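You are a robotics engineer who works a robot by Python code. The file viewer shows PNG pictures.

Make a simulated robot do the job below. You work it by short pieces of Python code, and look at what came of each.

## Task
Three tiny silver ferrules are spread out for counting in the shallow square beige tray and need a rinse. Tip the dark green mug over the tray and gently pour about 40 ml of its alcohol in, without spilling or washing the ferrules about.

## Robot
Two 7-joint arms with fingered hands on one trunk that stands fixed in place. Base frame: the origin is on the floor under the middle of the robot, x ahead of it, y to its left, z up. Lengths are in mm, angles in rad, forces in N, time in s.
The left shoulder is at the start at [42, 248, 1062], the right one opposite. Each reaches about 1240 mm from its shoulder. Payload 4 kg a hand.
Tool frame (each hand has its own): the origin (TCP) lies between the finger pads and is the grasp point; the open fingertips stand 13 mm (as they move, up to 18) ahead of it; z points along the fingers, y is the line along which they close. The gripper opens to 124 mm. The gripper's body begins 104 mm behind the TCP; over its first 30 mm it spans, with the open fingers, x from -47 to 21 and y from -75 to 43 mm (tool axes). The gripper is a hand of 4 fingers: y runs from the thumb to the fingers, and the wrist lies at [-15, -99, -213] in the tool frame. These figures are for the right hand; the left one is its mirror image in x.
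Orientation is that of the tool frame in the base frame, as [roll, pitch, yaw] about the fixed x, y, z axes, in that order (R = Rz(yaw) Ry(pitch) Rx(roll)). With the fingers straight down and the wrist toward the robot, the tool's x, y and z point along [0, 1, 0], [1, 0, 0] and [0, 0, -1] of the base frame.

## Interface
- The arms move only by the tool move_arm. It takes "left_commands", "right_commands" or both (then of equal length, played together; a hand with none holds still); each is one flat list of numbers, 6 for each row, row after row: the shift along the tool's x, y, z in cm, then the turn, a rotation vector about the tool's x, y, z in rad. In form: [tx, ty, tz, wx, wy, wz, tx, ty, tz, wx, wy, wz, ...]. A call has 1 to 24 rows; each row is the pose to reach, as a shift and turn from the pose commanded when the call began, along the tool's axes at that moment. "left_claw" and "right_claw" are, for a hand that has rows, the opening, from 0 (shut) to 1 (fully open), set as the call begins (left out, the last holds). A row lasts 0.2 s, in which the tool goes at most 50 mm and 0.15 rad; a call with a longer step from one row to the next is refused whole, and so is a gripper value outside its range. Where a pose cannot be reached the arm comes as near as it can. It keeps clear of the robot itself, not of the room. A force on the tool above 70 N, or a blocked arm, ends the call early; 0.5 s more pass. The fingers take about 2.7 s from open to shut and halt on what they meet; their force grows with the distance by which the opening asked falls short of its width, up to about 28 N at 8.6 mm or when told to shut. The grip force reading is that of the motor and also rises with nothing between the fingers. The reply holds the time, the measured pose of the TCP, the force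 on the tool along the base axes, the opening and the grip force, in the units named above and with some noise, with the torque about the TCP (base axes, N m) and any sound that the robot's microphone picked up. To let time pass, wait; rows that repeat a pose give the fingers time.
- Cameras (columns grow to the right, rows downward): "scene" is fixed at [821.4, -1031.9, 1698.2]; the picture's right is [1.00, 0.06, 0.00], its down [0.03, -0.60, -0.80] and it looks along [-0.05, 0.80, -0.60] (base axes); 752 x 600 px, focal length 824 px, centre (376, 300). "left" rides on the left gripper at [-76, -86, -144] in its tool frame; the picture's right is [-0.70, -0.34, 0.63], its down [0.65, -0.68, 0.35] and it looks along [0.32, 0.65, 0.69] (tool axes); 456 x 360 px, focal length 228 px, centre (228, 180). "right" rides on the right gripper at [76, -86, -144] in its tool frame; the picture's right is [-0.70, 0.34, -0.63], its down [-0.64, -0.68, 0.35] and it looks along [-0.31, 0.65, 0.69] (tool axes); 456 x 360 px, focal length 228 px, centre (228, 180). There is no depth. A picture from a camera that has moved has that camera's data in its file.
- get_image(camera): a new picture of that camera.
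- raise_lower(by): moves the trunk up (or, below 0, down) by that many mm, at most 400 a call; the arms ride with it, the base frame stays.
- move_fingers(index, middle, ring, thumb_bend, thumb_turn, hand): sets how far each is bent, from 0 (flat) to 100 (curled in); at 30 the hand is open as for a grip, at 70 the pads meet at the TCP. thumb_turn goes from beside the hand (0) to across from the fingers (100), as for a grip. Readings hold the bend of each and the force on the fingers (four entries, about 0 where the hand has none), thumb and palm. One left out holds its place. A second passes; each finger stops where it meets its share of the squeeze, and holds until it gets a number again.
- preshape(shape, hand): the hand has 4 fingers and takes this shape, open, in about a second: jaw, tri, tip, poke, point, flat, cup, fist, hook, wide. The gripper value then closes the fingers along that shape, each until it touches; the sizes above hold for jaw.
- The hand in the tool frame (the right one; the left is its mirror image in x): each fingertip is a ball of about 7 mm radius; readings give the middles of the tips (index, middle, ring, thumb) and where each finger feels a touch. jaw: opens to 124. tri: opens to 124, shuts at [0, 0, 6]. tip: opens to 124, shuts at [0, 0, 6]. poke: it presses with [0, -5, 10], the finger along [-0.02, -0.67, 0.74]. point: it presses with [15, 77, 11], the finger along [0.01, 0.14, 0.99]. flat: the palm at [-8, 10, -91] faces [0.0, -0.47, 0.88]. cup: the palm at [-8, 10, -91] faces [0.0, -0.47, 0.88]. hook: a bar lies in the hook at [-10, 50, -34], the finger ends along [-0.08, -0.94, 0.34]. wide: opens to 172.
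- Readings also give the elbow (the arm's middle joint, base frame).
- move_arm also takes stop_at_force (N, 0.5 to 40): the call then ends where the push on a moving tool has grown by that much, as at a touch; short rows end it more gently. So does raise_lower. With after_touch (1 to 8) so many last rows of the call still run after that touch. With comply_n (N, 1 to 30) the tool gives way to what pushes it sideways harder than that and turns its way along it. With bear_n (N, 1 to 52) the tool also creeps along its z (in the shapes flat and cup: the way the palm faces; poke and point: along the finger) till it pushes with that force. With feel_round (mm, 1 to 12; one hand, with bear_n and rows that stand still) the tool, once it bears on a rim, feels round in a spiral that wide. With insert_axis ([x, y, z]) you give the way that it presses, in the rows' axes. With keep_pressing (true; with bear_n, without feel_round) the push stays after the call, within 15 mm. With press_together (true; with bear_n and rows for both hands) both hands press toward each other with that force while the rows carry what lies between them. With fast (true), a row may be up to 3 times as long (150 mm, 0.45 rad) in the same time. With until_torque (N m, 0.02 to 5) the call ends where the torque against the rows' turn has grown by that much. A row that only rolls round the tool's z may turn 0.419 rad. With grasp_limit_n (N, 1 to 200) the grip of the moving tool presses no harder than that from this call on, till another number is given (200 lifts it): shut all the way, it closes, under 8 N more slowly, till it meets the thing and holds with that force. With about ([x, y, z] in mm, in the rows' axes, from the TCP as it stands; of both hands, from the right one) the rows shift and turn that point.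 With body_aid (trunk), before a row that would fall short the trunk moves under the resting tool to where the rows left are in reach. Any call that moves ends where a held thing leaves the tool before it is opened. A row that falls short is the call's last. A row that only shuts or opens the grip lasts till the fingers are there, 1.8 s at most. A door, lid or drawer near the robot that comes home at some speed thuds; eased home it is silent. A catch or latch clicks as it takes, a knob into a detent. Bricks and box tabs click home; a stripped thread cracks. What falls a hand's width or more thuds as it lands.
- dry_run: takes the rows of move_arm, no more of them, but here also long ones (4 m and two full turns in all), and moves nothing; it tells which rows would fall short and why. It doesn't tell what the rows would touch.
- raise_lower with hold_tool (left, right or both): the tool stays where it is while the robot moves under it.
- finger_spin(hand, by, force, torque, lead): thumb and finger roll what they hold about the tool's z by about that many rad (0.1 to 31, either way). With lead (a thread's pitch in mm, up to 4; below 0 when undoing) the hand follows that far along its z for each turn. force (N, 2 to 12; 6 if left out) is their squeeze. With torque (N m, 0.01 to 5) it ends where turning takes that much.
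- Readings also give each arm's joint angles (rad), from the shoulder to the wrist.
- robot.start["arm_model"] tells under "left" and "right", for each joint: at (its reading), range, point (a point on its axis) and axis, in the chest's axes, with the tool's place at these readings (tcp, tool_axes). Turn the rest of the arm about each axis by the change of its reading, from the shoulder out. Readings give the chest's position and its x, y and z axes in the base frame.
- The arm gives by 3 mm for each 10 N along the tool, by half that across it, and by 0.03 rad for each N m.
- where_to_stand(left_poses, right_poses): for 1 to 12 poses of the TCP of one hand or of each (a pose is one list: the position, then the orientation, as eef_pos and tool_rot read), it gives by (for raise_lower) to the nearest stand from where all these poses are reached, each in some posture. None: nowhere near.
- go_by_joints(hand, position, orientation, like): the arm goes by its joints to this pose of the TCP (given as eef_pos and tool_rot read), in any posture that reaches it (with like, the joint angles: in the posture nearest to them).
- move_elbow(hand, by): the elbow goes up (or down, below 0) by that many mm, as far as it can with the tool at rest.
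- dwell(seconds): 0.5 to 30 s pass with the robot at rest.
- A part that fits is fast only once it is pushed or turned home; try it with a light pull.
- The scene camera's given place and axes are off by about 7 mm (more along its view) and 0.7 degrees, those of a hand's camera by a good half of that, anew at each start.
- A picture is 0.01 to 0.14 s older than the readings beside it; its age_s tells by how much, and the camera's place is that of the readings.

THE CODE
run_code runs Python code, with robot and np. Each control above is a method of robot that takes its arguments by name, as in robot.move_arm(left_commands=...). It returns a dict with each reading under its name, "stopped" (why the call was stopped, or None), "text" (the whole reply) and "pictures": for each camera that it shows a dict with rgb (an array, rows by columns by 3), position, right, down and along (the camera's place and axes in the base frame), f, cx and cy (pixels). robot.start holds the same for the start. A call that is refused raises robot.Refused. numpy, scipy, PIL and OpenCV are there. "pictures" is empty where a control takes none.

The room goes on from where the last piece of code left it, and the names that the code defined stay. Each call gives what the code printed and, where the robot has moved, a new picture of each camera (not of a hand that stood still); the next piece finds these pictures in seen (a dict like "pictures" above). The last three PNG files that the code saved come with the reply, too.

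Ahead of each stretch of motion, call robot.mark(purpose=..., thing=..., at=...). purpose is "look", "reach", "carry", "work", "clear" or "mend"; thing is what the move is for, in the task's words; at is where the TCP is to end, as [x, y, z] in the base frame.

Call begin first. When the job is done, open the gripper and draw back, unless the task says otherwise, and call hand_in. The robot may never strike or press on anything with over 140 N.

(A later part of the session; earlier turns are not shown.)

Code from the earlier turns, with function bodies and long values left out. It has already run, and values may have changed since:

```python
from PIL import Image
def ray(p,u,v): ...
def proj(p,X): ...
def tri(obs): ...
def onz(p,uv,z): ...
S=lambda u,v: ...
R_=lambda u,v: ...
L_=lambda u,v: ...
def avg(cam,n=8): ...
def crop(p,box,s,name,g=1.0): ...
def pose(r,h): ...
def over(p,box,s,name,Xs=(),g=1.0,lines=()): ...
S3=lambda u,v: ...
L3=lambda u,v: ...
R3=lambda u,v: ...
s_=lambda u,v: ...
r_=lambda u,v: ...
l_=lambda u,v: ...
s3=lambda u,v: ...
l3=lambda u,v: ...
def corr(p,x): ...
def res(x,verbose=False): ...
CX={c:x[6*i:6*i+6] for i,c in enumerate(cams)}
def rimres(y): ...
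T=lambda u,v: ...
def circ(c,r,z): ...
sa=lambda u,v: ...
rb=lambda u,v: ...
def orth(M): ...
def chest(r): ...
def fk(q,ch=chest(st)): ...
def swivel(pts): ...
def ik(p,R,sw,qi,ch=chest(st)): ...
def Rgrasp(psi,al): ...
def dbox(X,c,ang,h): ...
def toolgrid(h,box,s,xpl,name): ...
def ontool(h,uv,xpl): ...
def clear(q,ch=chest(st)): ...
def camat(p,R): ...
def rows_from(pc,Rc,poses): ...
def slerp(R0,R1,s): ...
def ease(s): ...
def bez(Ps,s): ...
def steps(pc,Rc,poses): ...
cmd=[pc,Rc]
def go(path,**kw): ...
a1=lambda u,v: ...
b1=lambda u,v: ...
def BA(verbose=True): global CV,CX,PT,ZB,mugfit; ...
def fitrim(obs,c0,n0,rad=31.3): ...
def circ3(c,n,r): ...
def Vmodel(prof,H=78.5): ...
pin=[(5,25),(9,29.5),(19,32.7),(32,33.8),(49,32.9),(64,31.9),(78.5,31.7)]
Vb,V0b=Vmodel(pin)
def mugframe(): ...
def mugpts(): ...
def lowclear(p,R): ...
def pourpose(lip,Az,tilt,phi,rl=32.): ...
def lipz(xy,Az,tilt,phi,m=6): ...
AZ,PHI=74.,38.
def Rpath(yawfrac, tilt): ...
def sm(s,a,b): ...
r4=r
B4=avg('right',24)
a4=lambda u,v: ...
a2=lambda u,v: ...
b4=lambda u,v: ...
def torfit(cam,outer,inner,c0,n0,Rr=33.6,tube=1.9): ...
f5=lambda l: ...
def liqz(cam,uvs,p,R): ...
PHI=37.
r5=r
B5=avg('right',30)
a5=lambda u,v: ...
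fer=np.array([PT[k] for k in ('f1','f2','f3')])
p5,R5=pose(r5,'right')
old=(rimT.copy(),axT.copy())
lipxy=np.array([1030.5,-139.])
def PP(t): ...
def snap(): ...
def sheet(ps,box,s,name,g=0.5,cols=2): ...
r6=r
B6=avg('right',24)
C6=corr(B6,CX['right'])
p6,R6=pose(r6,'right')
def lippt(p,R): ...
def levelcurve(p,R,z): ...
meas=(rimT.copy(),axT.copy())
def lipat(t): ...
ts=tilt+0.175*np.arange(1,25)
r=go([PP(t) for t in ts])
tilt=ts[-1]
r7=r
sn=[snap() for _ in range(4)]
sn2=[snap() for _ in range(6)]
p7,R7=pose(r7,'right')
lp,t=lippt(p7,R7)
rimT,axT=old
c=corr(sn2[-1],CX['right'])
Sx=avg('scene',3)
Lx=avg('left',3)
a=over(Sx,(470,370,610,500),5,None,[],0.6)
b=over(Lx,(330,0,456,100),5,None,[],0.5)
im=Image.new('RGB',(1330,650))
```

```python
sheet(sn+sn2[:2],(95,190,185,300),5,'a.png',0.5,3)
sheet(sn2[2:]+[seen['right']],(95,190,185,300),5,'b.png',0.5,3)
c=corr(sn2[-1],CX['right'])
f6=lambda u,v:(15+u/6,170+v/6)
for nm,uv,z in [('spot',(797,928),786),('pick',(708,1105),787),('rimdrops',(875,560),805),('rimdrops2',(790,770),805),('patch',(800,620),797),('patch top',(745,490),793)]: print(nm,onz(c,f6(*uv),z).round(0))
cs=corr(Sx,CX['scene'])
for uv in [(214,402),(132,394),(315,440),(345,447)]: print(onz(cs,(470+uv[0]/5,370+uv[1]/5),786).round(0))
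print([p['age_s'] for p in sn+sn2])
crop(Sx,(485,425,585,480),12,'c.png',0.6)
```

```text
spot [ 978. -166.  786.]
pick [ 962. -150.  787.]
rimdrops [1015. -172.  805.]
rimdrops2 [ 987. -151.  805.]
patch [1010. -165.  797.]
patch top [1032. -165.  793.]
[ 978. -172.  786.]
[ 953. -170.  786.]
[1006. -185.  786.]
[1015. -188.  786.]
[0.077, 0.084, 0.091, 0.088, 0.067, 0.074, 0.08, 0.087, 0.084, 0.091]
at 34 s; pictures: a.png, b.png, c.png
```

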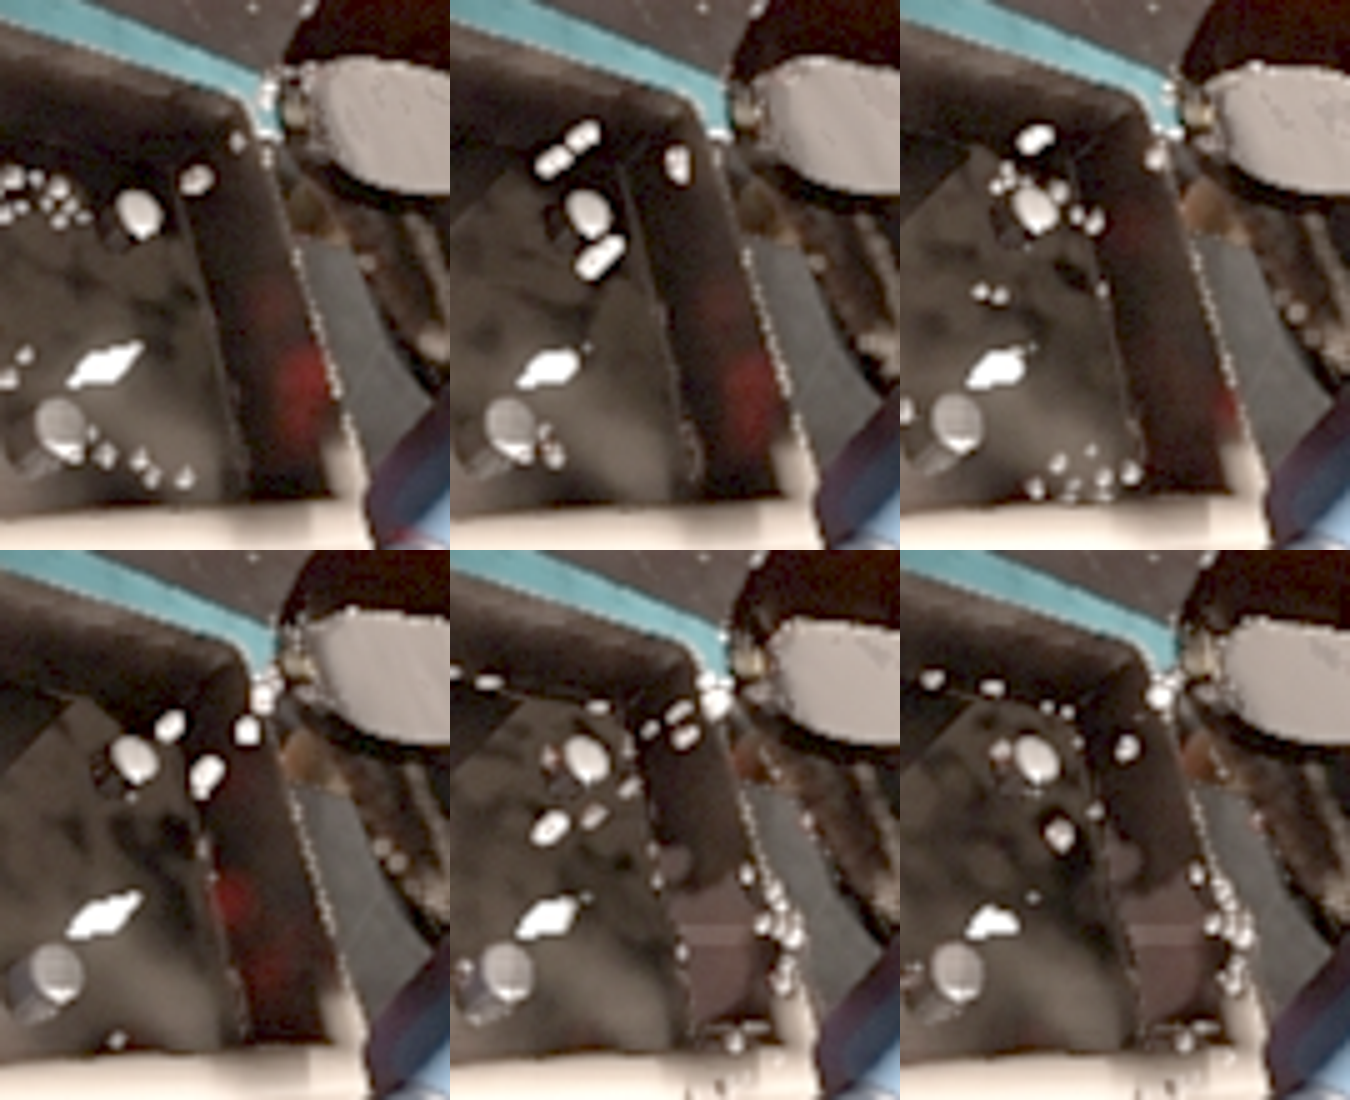

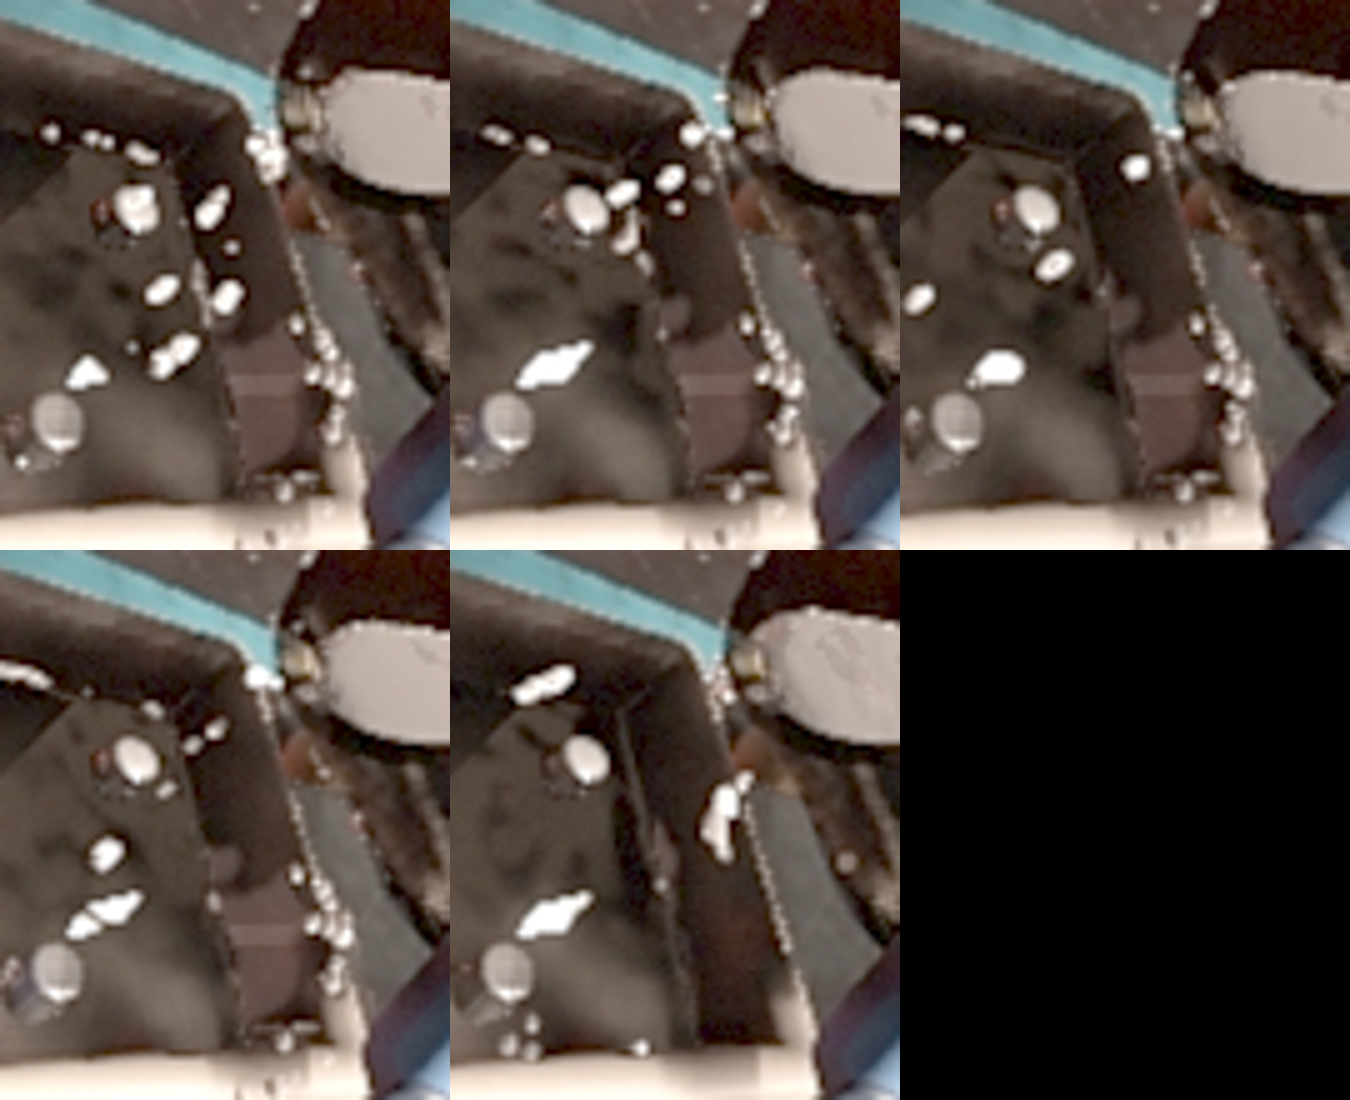

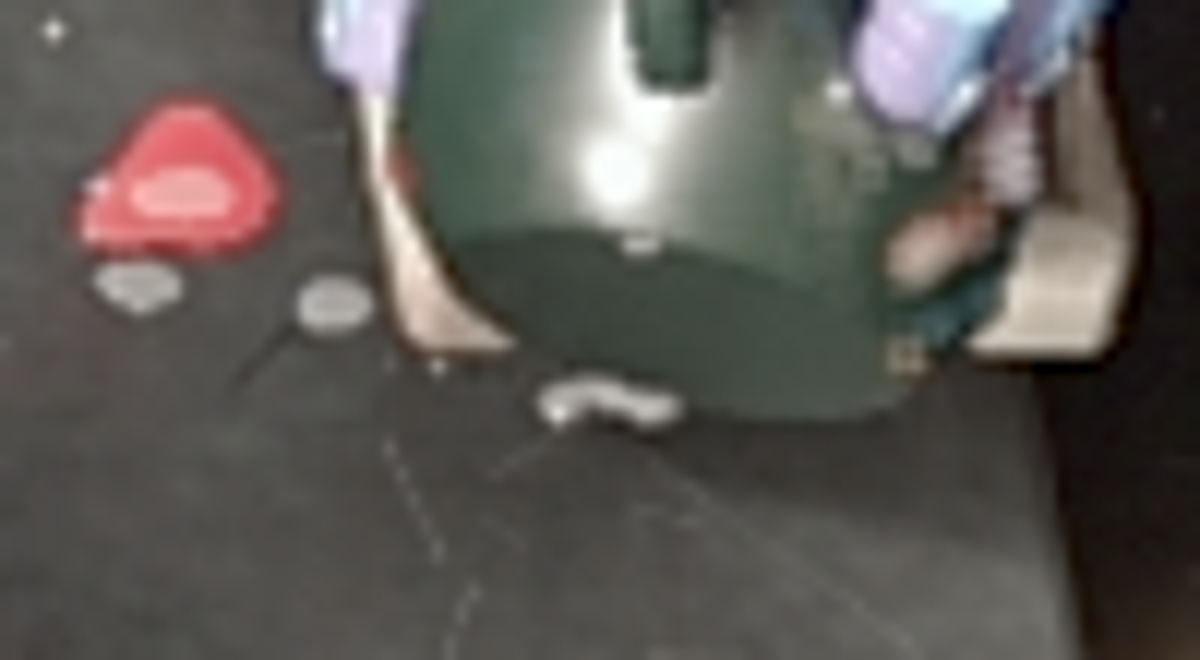

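```python
from scipy import ndimage as ndi
def liqedge(p,us=range(172,204,3),v0=196,v1=232):
    g=np.asarray(p['rgb'],float).mean(2);out=[]
    for u in us:
        col=g[v0:v1,u];hi=np.percentile(col,80)
        if hi<50: continue
        for k in range(1,len(col)-3):
            if col[k:k+3].min()>0.6*hi:
                th_=0.5*np.median(col[k+1:k+4]);j=k
                while j>0 and col[j-1]>th_: j-=1
                if j>0: out.append((u+0.5,v0+j-1+0.5+(th_-col[j-1])/(col[j]-col[j-1]+1e-6)))
                break
    return out
def mugvol(p,r,pr=True,ms=None,**kw):
    global rimT,axT
    keep=(rimT,axT);rimT,axT=ms or meas
    pp,R=pose(r,'right');c=corr(p,CX['right'])
    # put the camera rigidly on the tool of this reading
    c=dict(c);c['position']=pp+R@camT['position']
    for k in('right','down','along'):c[k]=R@camT[k]
    e=liqedge(p,**kw);Z=liqz(c,e,pp,R);lp,t=lippt(pp,R);rimT,axT=keep
    h=Z[:,2]-lp[2];v=Vb(t,np.median(h))
    if pr:print(round(t,1),h.round(1),round(v,1))
    return v
cc=corr(B5,CX['right']);camT={k:R5.T@cc[k] for k in('right','down','along')};camT['position']=R5.T@(cc['position']-p5)
mugvol(B4,r4,us=range(180,214,4),v0=205,v1=232);mugvol(B5,r5);mugvol(B6,r6)
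for p in sn+sn2: mugvol(p,r7)
lipxy2=np.array([1026.5,-122.5])
for t,z in ((68,840.8),(70,840),(74,838),(78,836),(82,834)):
    a=pourpose(np.r_[lipxy2,z],AZ,t,PHI);q,e=ik(*a,np.radians(52),np.array(r7['right_joint angles']));print(t,lowclear(*a)['tray'],lowclear(*a)['white'],clear(q),Vb(t-0.7,1))
```

```text
36.1 [-23.  -22.8 -22.3 -22.1 -21.9 -22.3 -21.9 -22.  -21.6] 72.9
53.0 [-10.1  -9.3  -8.6  -8.5  -8.2  -7.8  -7.6  -7.2  -7.3  -6.8  -7.2] 67.2
63.2 [-0.8 -0.3  0.   0.5  0.6  1.2  1.1  1.1  1.4  1.9  2.1] 67.8
67.3 [2.5 3.2 3.1 3.3 3.6 4.3 4.7 5.1 5.6 5.7 5.4] 67.7
67.3 [2.7 3.  3.1 3.6 4.  4.3 4.7 4.9 5.6 5.6 5.5] 67.9
67.3 [1.9 2.4 3.1 3.3 3.5 3.7 4.1 4.7 5.1 4.8 4.8] 65.0
67.3 [2.7 2.8 3.2 3.7 4.  4.2 4.8 5.1 5.7 5.5 5.5] 67.4
67.3 [1.4 1.3 1.9 2.1 2.8 3.1 3.5 3.6 4.2 4.4 4.4] 62.6
67.3 [1.2 1.3 1.9 2.1 2.8 2.9 2.6 3.2 3.5 4.5 4.4] 60.9
67.3 [1.4 1.5 1.9 2.2 2.8 2.9 2.7 3.3 3.3 4.2 4.4] 60.9
67.3 [1.2 1.5 1.8 2.2 2.8 2.9 2.6 3.1 3.1 3.9 4.4] 61.1
67.3 [1.4 1.5 1.8 2.2 2.8 2.9 2.6 3.1 3.2 3.9 4.2] 61.1
67.3 [1.2 1.3 1.9 2.2 2.8 3.  2.6 3.1 3.  3.9 4.3] 61.2
68 (8.3, 8.4) (85.3, 82.7) {'lamp2': 49, 'holder': 116, 'lamp1': 30, 'tube': 23, 'bench': 94} 53.43880458683177
70 (9.4, 8.9) (84.8, 83.4) {'lamp2': 51, 'holder': 118, 'lamp1': 30, 'tube': 23, 'bench': 93} 47.046208292790325
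74 (11.5, 9.5) (83.6, 84.3) {'lamp2': 56, 'holder': 122, 'lamp1': 31, 'tube': 23, 'bench': 92} 35.21220470164609
78 (13.4, 10.1) (82.4, 85.0) {'lamp2': 60, 'holder': 127, 'lamp1': 33, 'tube': 24, 'bench': 90} 24.67478487663882
82 (15.4, 10.9) (81.2, 85.7) {'lamp2': 64, 'holder': 132, 'lamp1': 35, 'tube': 26, 'bench': 87} 15.520877113985192
at 34 s; pictures: none, as the robot has not moved
```

```python
lipxy1=lipxy.copy();lipxy2=np.array([1027.5,-125.5])
def lipz2(t): return 840.8-0.55*(t-68)
def PP2(t,xy=None): return pourpose(np.r_[lipxy2 if xy is None else xy,lipz2(t)],AZ,t,PHI)
rate=np.r_[0.0,0.05,0.1,0.2,0.3,0.4,0.4,0.4,np.full(10,0.33)]
ts=tilt+np.cumsum(rate)
path=[PP2(t,lipxy1+(lipxy2-lipxy1)*sm(i+1,0,6)) for i,t in enumerate(ts)]
robot.mark(purpose='work',thing='pour alcohol from the dark green mug into the beige tray',at=PP2(79)[0].tolist())
pre=snap()
r=go(path);tilt=ts[-1];r8=r;print(tilt)
sn3=[snap() for _ in range(3)]
mugvol(pre,r7)
for p in sn3: mugvol(p,r8)
sheet([pre]+sn3,(15,170,225,360),3,'a.png')
```

```text
stopped None t 38.4 pos [1011.5 -164.8  856. ] err [-1.7 -0.6 -1.6] [-0.02 -0.28 -0.06]
  right_ft_force [-0.6, 0.9, -3.1]
  right_torque [0.03, -0.03, 0.0]
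  right_width 80.4
  right_gripper_force 28.1
  right_finger forces [15.4, 6.5, 2.7, 0.1, 25.2, 0.0]
  right_fingertips [[9.3, 43.6, 6.7], [-10.5, 44.3, 5.9], [-25.8, 41.4, 1.4], [-0.2, -47.2, 6.6]]
  right_joint angles [1.225, 0.291, -0.908, 1.379, -0.272, -1.538, 1.049]
  right_elbow [497.9, -370.6, 838.4]
  chest position [8.6, 1.5, 1066.4]
  swivel 51 {'lamp2': 54, 'holder': 121, 'lamp1': 29, 'tube': 17, 'bench': 93}
73.19000000000001
67.3 [0.7 1.3 1.8 2.1 2.  3.  2.8 3.  3.4 3.2 3.1] 61.2
72.3 [2.3 2.1 2.4 3.1 3.8 4.1 4.2 4.5 4.3 4.7] 50.0
72.3 [3.5 3.3 3.7 3.5 4.3 5.2 5.6 6.  5.9 5.7 5.9] 55.3
72.3 [2.1 2.5 2.5 2.8 3.2 3.5 3.8 4.2 4.6 4.6] 47.4
at 39 s; pictures: scene, right, a.png
```

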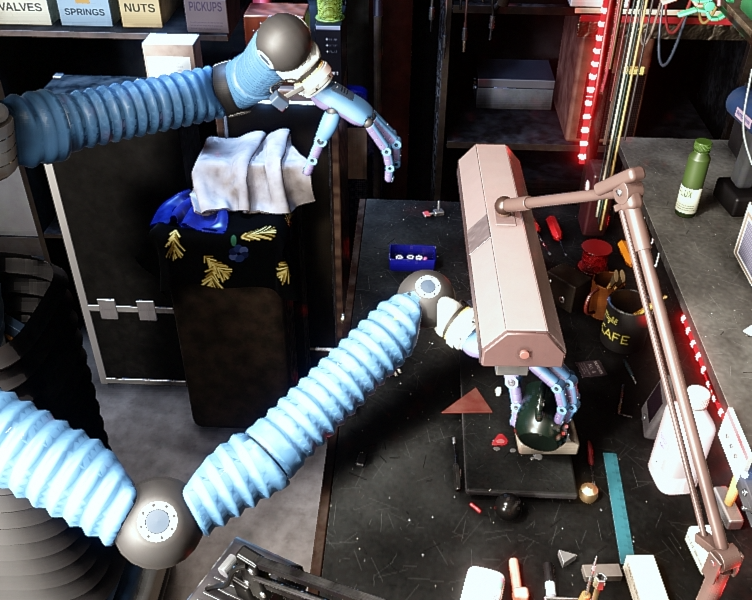

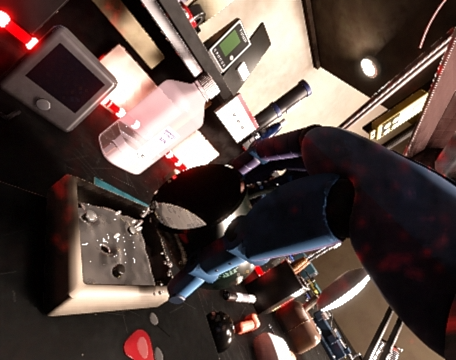

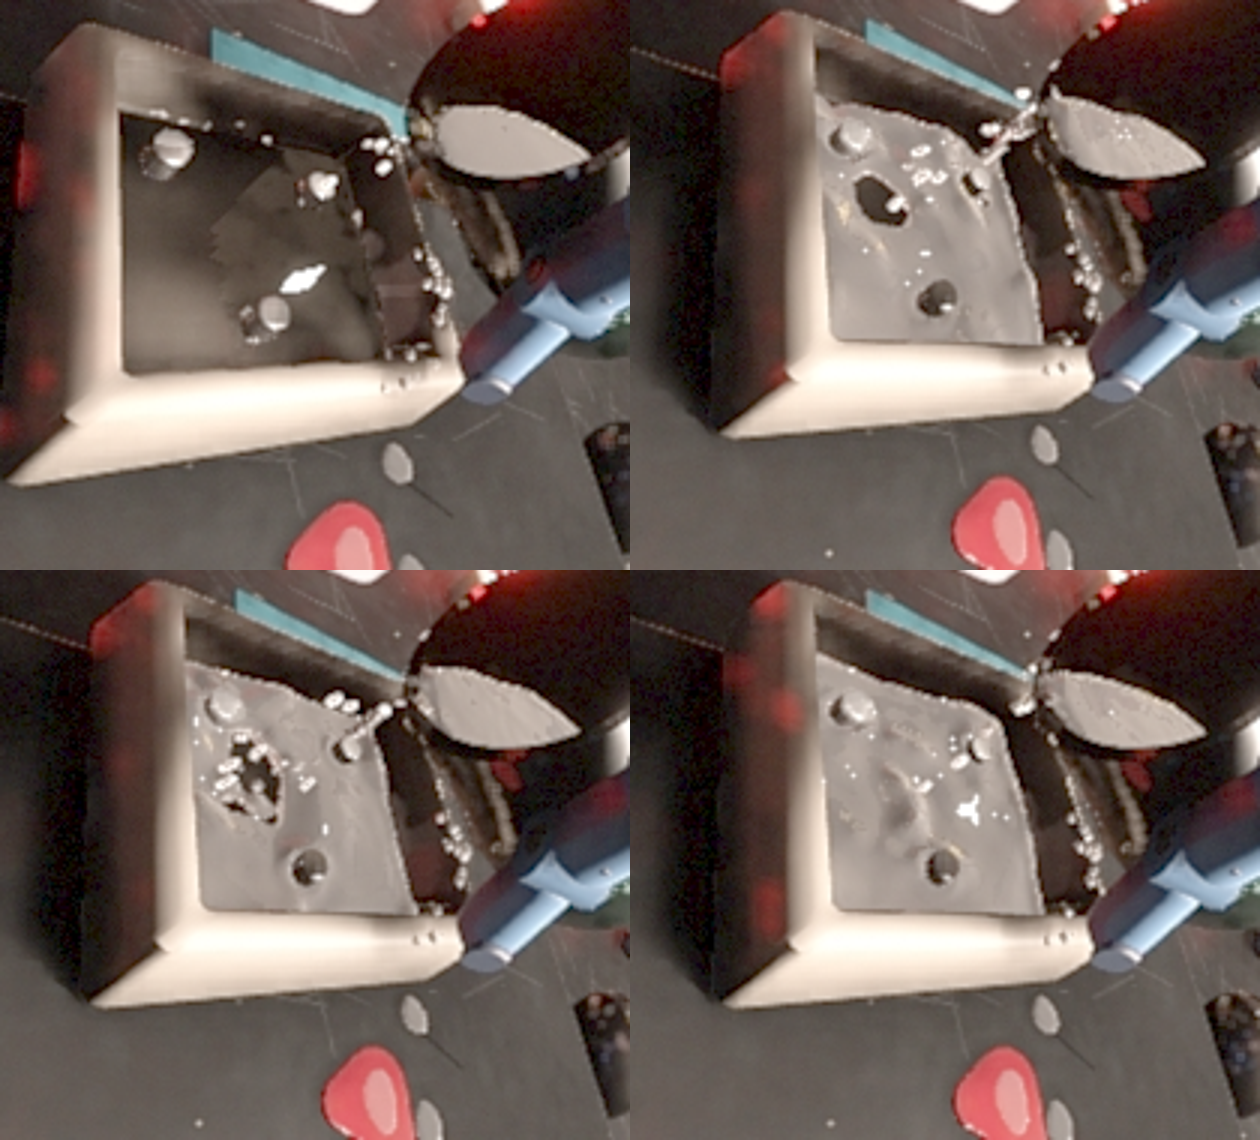

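```python
def toolcam(p,r):
    pp,R=pose(r,'right');c=dict(p);c['position']=pp+R@camT['position']
    for k in('right','down','along'):c[k]=R@camT[k]
    return c
FL=np.array([[993,-101.5],[1060.3,-98],[1064.3,-165],[997,-168.5]]);TP=np.array([[989,-97.3],[1062,-93.5],[1066,-166.7],[993,-170.5]])
def ring(z):
    s=(z-789)/15.;Q=FL+(TP-FL)*s;return np.c_[np.r_[Q,Q[:1]],np.full(5,z)]
c=corr(sn3[2],CX['right'])
over(c,(60,180,190,310),9,'a.png',list(fer),0.5,[ring(789),ring(793),ring(797)])
c=corr(pre,CX['right'])
over(c,(40,180,180,310),9,'b.png',list(fer),0.5,[ring(789),ring(793),ring(797)])
c=corr(sn3[0],CX['right']);print(onz(c,(15+(880-630)/3,170+200/3),791))
c=corr(sn3[1],CX['right']);print(onz(c,(15+(250)/3,170+(780-570)/3),791))
```

```text
[1032.72002255 -119.16127238  791.        ]
[1029.80187907 -118.88549553  791.        ]
at 39 s; pictures: a.png, b.png
```

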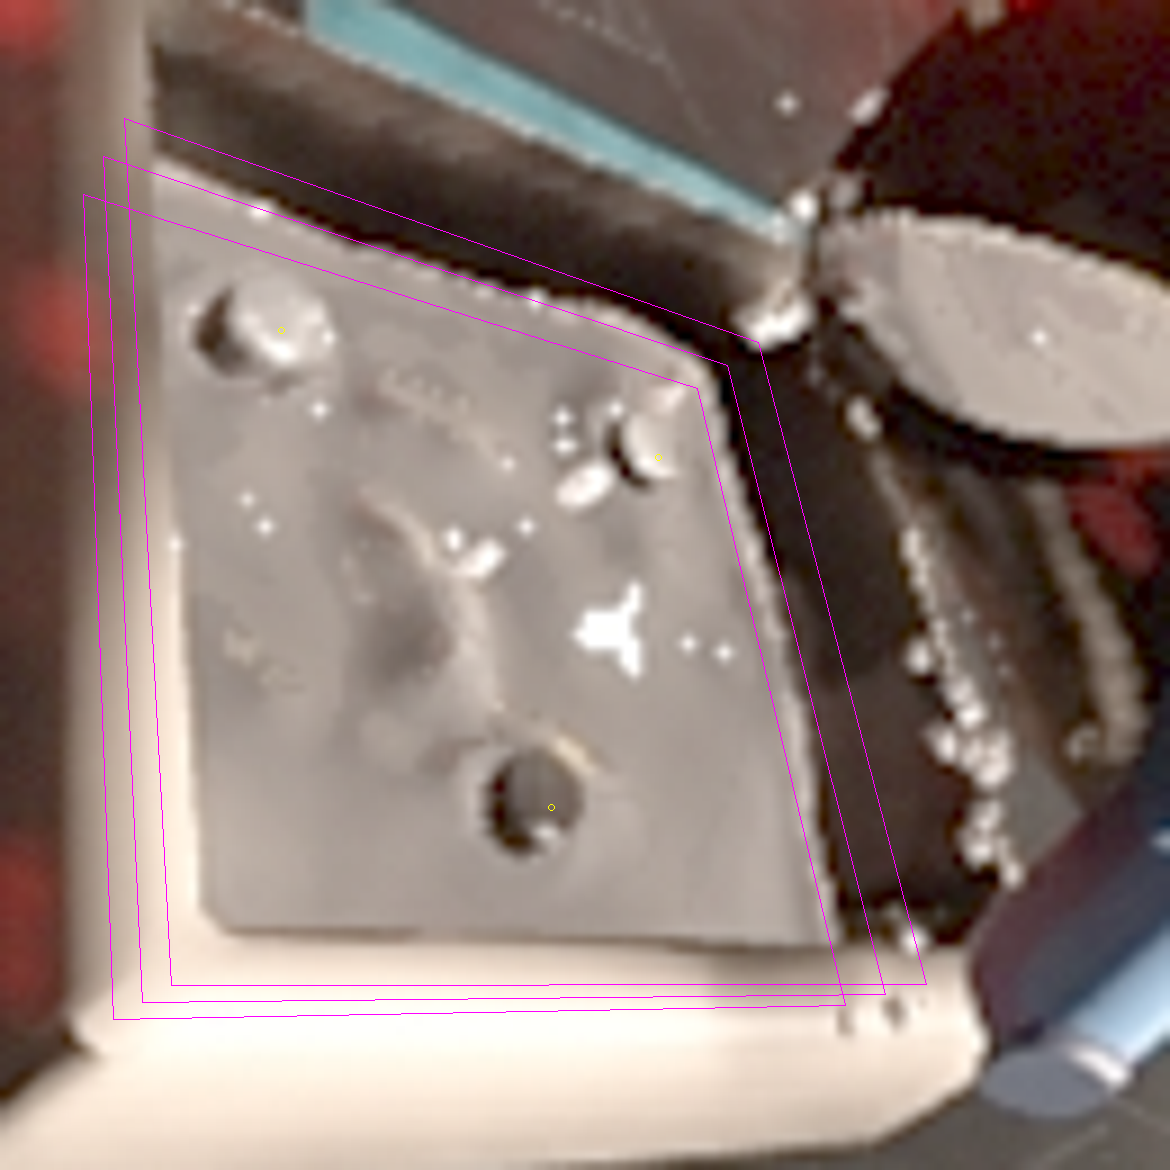

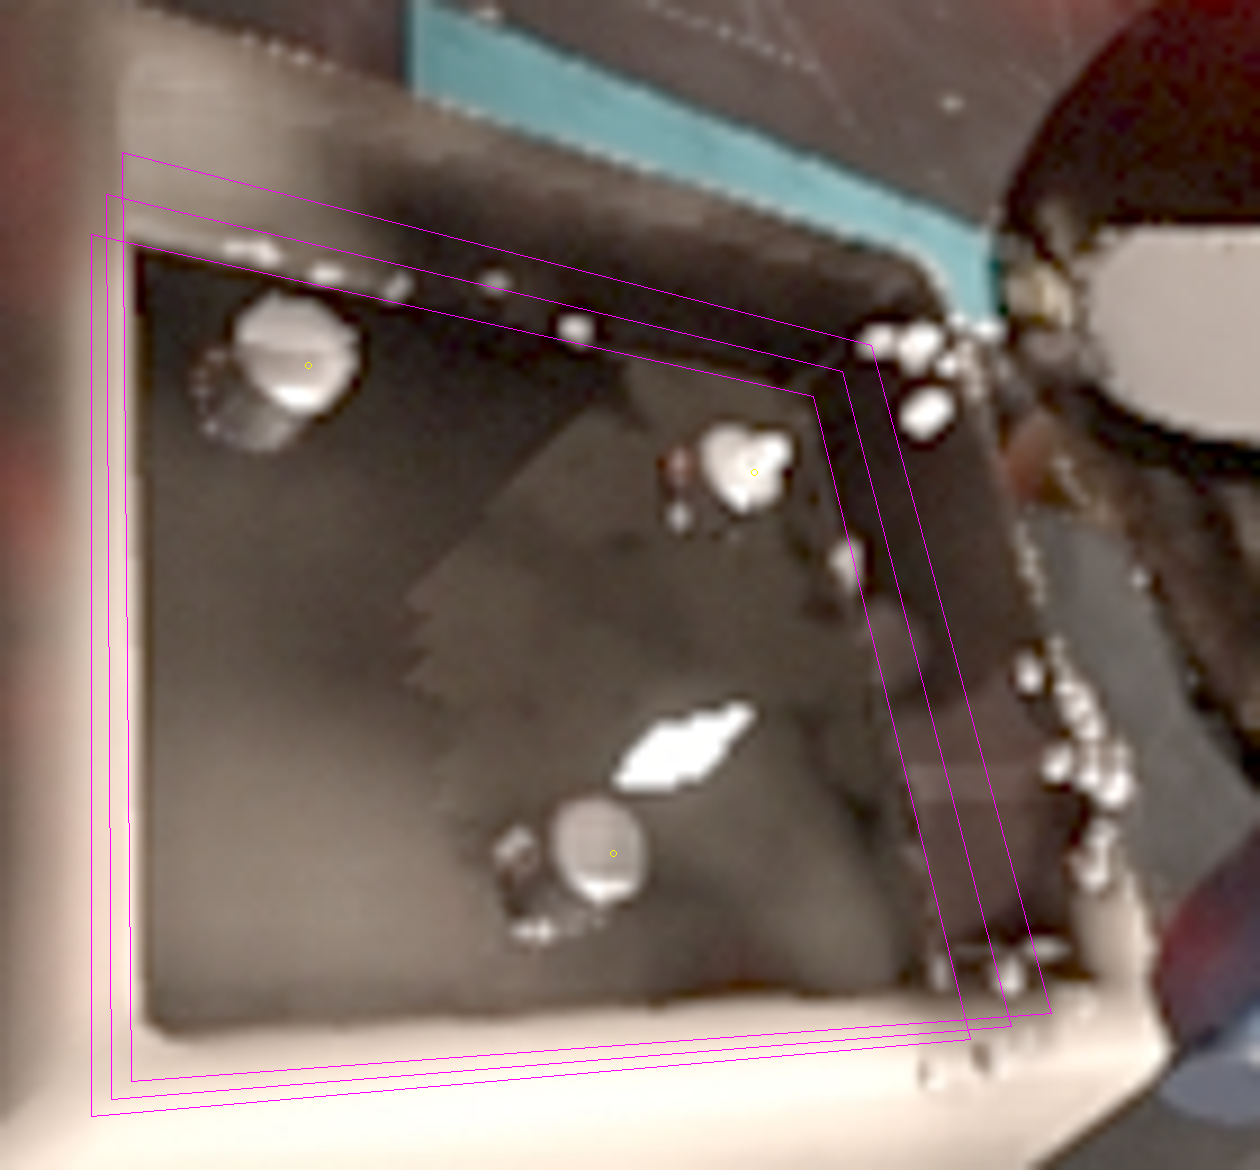

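```python
print([(t,round(Vb(t,2.),1),round(Vb(t,2.5),1),round(Vb(t,3.8),1)) for t in (72.3,76,77,78,79,80)])
lipxy3=np.array([1027.,-127.])
rate=np.r_[0.25,0.35,0.35,np.full(17,0.29)]
ts=tilt+np.cumsum(rate)
path=[PP2(t,lipxy2+(lipxy3-lipxy2)*sm(i+1,0,8)) for i,t in enumerate(ts)]
pre2=snap();mugvol(pre2,r8)
r=go(path);tilt=ts[-1];r9=r;print(tilt)
sn4=[snap() for _ in range(4)]
for p in sn4: mugvol(p,r9)
sheet([pre2]+sn4[:1]+sn4[2:],(15,170,225,360),3,'a.png')
over(corr(sn4[-1],CX['right']),(60,175,190,305),9,'b.png',list(fer),0.5,[ring(789),ring(793),ring(797)])
```

```text
[(72.3, 41.9, 43.9, 49.1), (76, 31.5, 33.3, 38.2), (77, 28.8, 30.6, 35.4), (78, 26.3, 28.0, 32.7), (79, 23.8, 25.5, 30.1), (80, 21.5, 23.1, 27.5)]
72.3 [1.6 1.9 2.2 2.7 2.9 3.1 3.2 3.3 3.3 3.3] 46.1
stopped None t 45.9 pos [1012.6 -164.3  858.6] err [-0.7 -0.8  0.1] [ 0.03 -0.36 -0.15]
  right_ft_force [-0.1, -0.5, -2.8]
  right_torque [0.02, -0.02, 0.03]
  right_width 80.5
  right_gripper_force 28.0
  right_finger forces [16.6, 6.6, 3.0, 0.0, 26.7, 0.0]
  right_fingertips [[8.0, 44.0, 5.7], [-9.2, 44.0, 5.9], [-25.8, 41.4, 1.4], [0.2, -48.9, 6.6]]
  right_joint angles [1.253, 0.286, -0.958, 1.353, -0.288, -1.555, 1.0]
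  right_elbow [502.6, -365.6, 850.5]
  chest position [8.6, 1.5, 1066.0]
  swivel 54 {'lamp2': 54, 'holder': 118, 'lamp1': 31, 'tube': 18, 'bench': 95}
79.07000000000001
78.1 [3.3 3.8 4.3 4.6 5.1 5.6 5.5 5.5] 36.3
78.1 [3.1 3.2 3.6 3.8 4.9 5.1 4.6 4.8] 34.0
78.1 [3.1 3.5 4.2 4.5 5.  5.3 5.1 5.1] 36.0
78.1 [2.7 2.8 3.3 3.8 4.3 4.2 4. ] 32.6
at 47 s; pictures: scene, right, a.png, b.png
```

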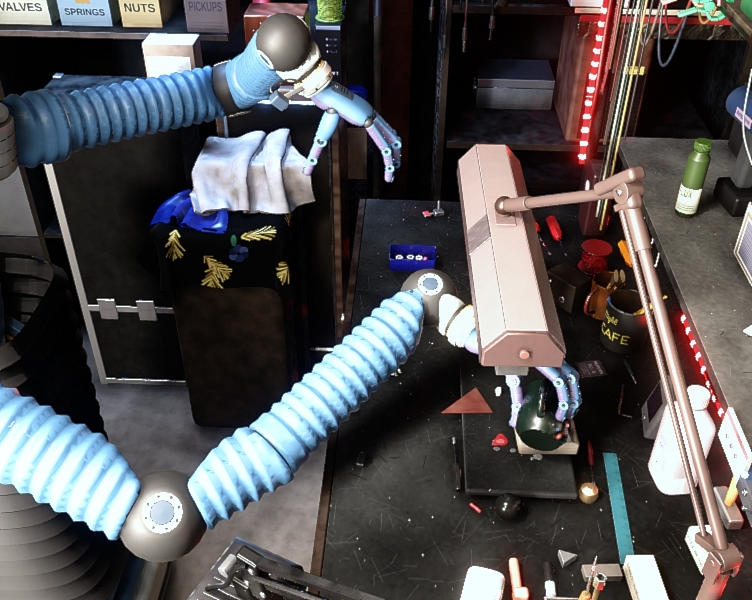

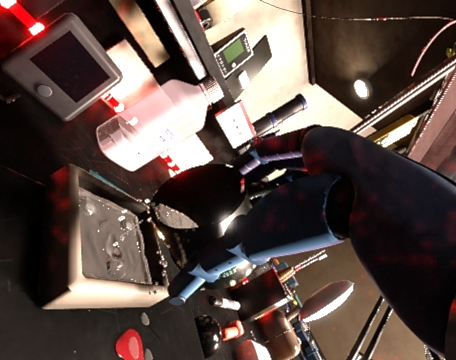

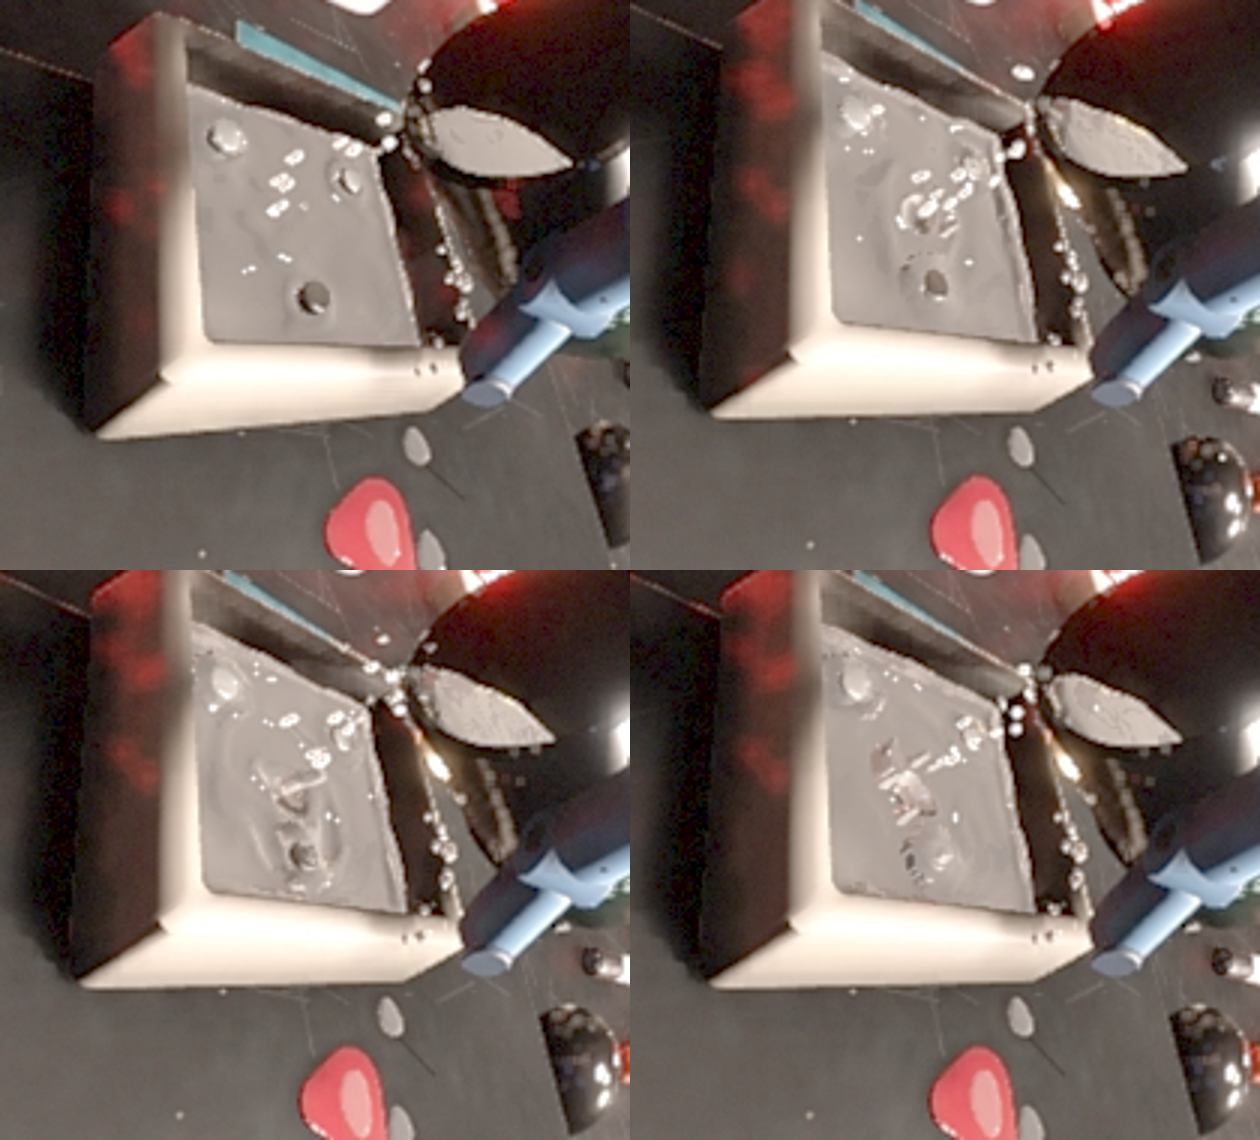

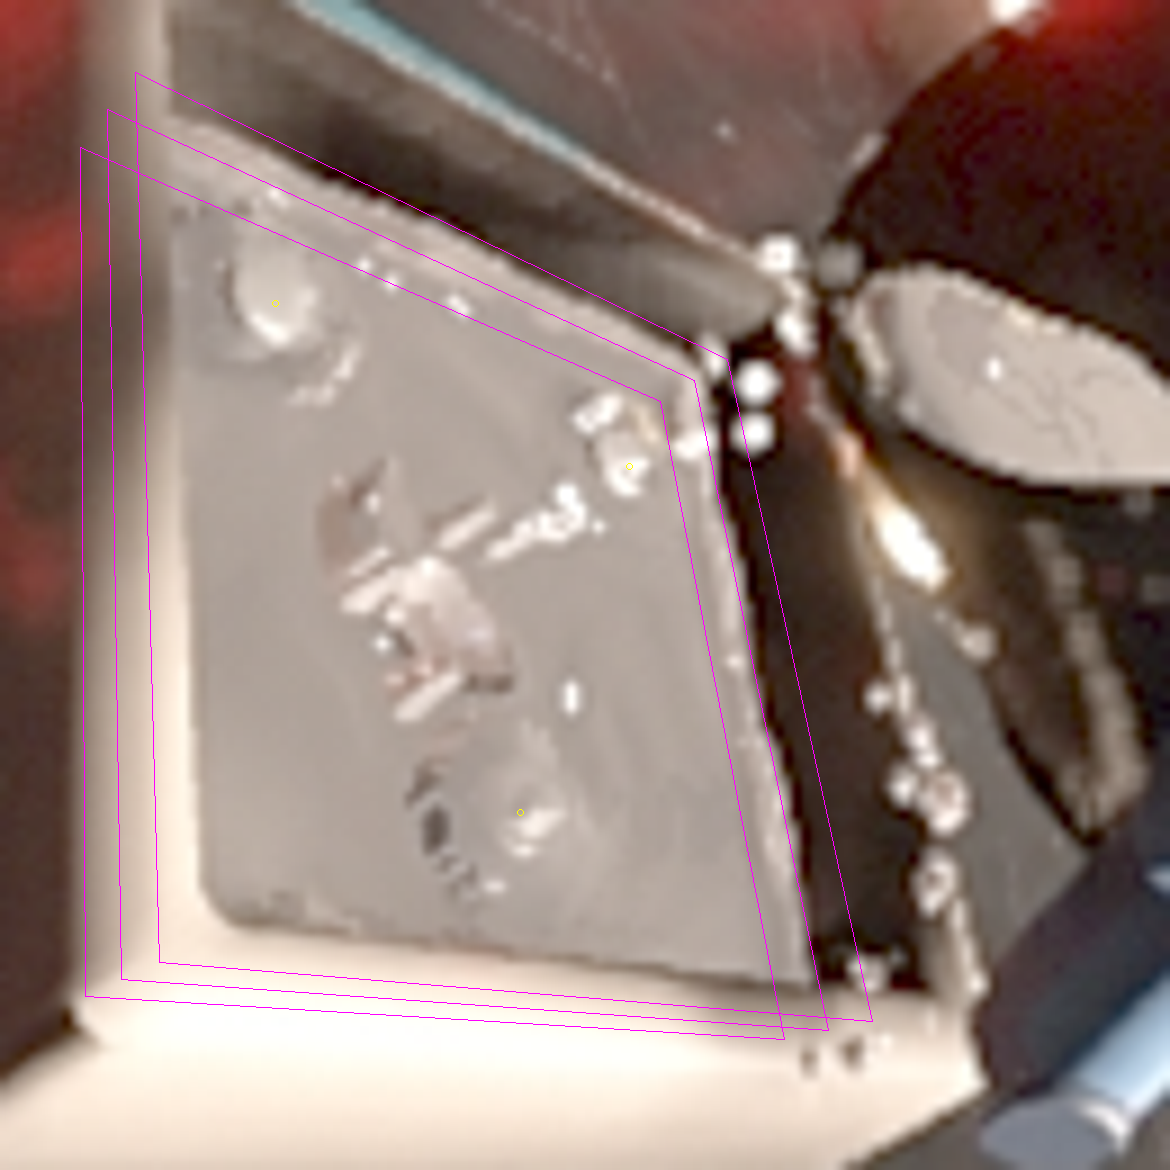

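```python
sn5=[snap() for _ in range(2)]
for p in sn5: mugvol(p,r9)
over(corr(sn5[-1],CX['right']),(60,175,190,305),9,'a.png',list(fer),0.5,[ring(789),ring(793),ring(797)])
over(corr(sn5[0],CX['right']),(60,175,190,305),9,'b.png',list(fer),0.5,[ring(789),ring(793),ring(797)])
```

```text
78.1 [1.7 2.1 2.7 3.3 3.8 3.7 3.8] 30.5
78.1 [1.5 2.1 2.7 3.3 3.9 3.8 3.8] 30.5
at 49 s; pictures: a.png, b.png
```

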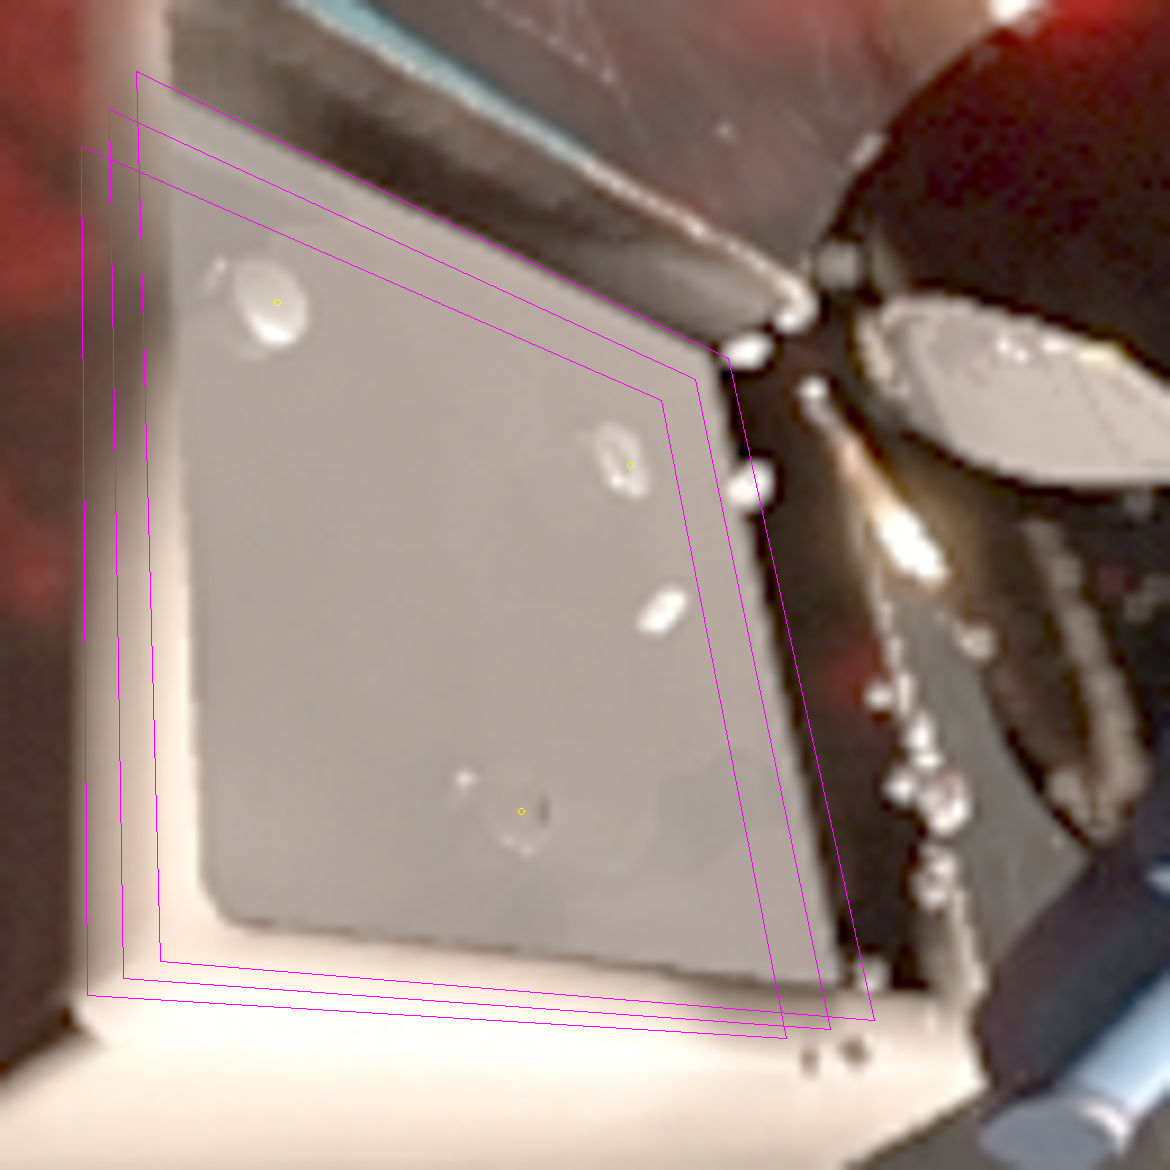

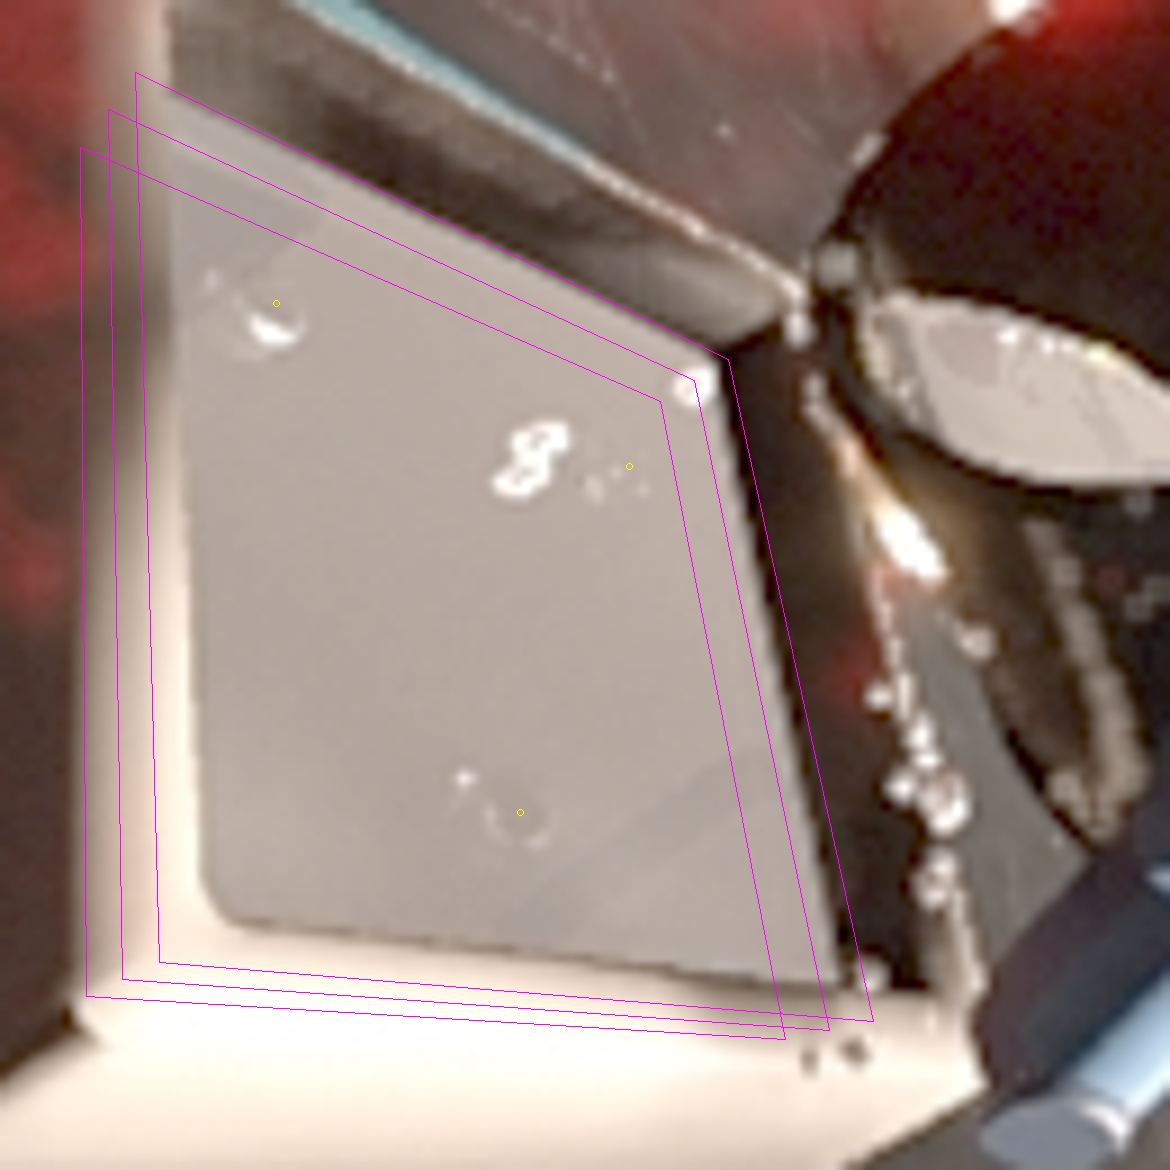

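```python
pB,RB=pourpose(np.array([1029.,-138.,851.]),AZ,54,PHI)
up=[tilt+0.35,tilt+0.7,tilt+0.9,tilt+0.95,tilt+0.95,tilt+0.7]
n=16;t0=up[-1]
path=[PP2(t,lipxy3) for t in up]
for i in range(1,n+1):
    t=t0+(54-t0)*ease(i/n);k=sm(t0-t,8,t0-54)
    xy=lipxy3+(np.array([1029.,-138.])-lipxy3)*k
    z=lipz2(t0)+(851-lipz2(t0))*np.clip((t0-t)/(t0-54),0,1)
    path.append(pourpose(np.r_[xy,z],AZ,t,PHI))
cl=[min(lowclear(*a)['tray']) for a in path];print(cl,steps(*cmd,path))
assert min(cl)>6.5
pre3=snap();mugvol(pre3,r9)
robot.mark(purpose='work',thing='pour alcohol from the dark green mug into the beige tray',at=pB.tolist())
r=go(path);r10=r
sn6=[snap() for _ in range(3)]
over(corr(sn6[-1],CX['right']),(25,150,265,360),5,'a.png',list(fer),0.5)
```

```text
[9.6, 9.6, 9.6, 9.7, 9.7, 9.6, 9.6, 9.6, 9.6, 9.5, 9.5, 9.5, 9.4, 9.4, 9.4, 9.2, 9.1, 9.0, 8.7, 8.4, 8.1, 8.0] (np.float64(2.6521558304259365), 0.041946448981268376)
78.1 [1.7 2.2 2.2 3.1 3.6 3.7 3.8] 30.0
stopped None t 55.4 pos [1012.1 -181.   855.8] err [-1.4 -0.3 -0.3] [-0.4   0.   -0.12]
  right_ft_force [0.6, -0.6, -3.0]
  right_torque [0.06, 0.03, 0.02]
  right_width 80.8
  right_gripper_force 27.5
  right_finger forces [16.4, 6.1, 3.2, 0.1, 26.1, 0.0]
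  right_fingertips [[6.8, 43.8, 6.6], [-10.0, 43.4, 5.4], [-25.8, 41.4, 1.4], [-0.9, -46.4, 6.5]]
  right_joint angles [1.147, 0.326, -0.763, 1.456, -0.183, -1.452, 1.225]
  right_elbow [475.7, -391.4, 811.4]
  chest position [8.4, 1.2, 1066.6]
  swivel 45 {'lamp2': 48, 'holder': 119, 'lamp1': 27, 'tube': 18, 'bench': 91}
at 56 s; pictures: scene, right, a.png
```

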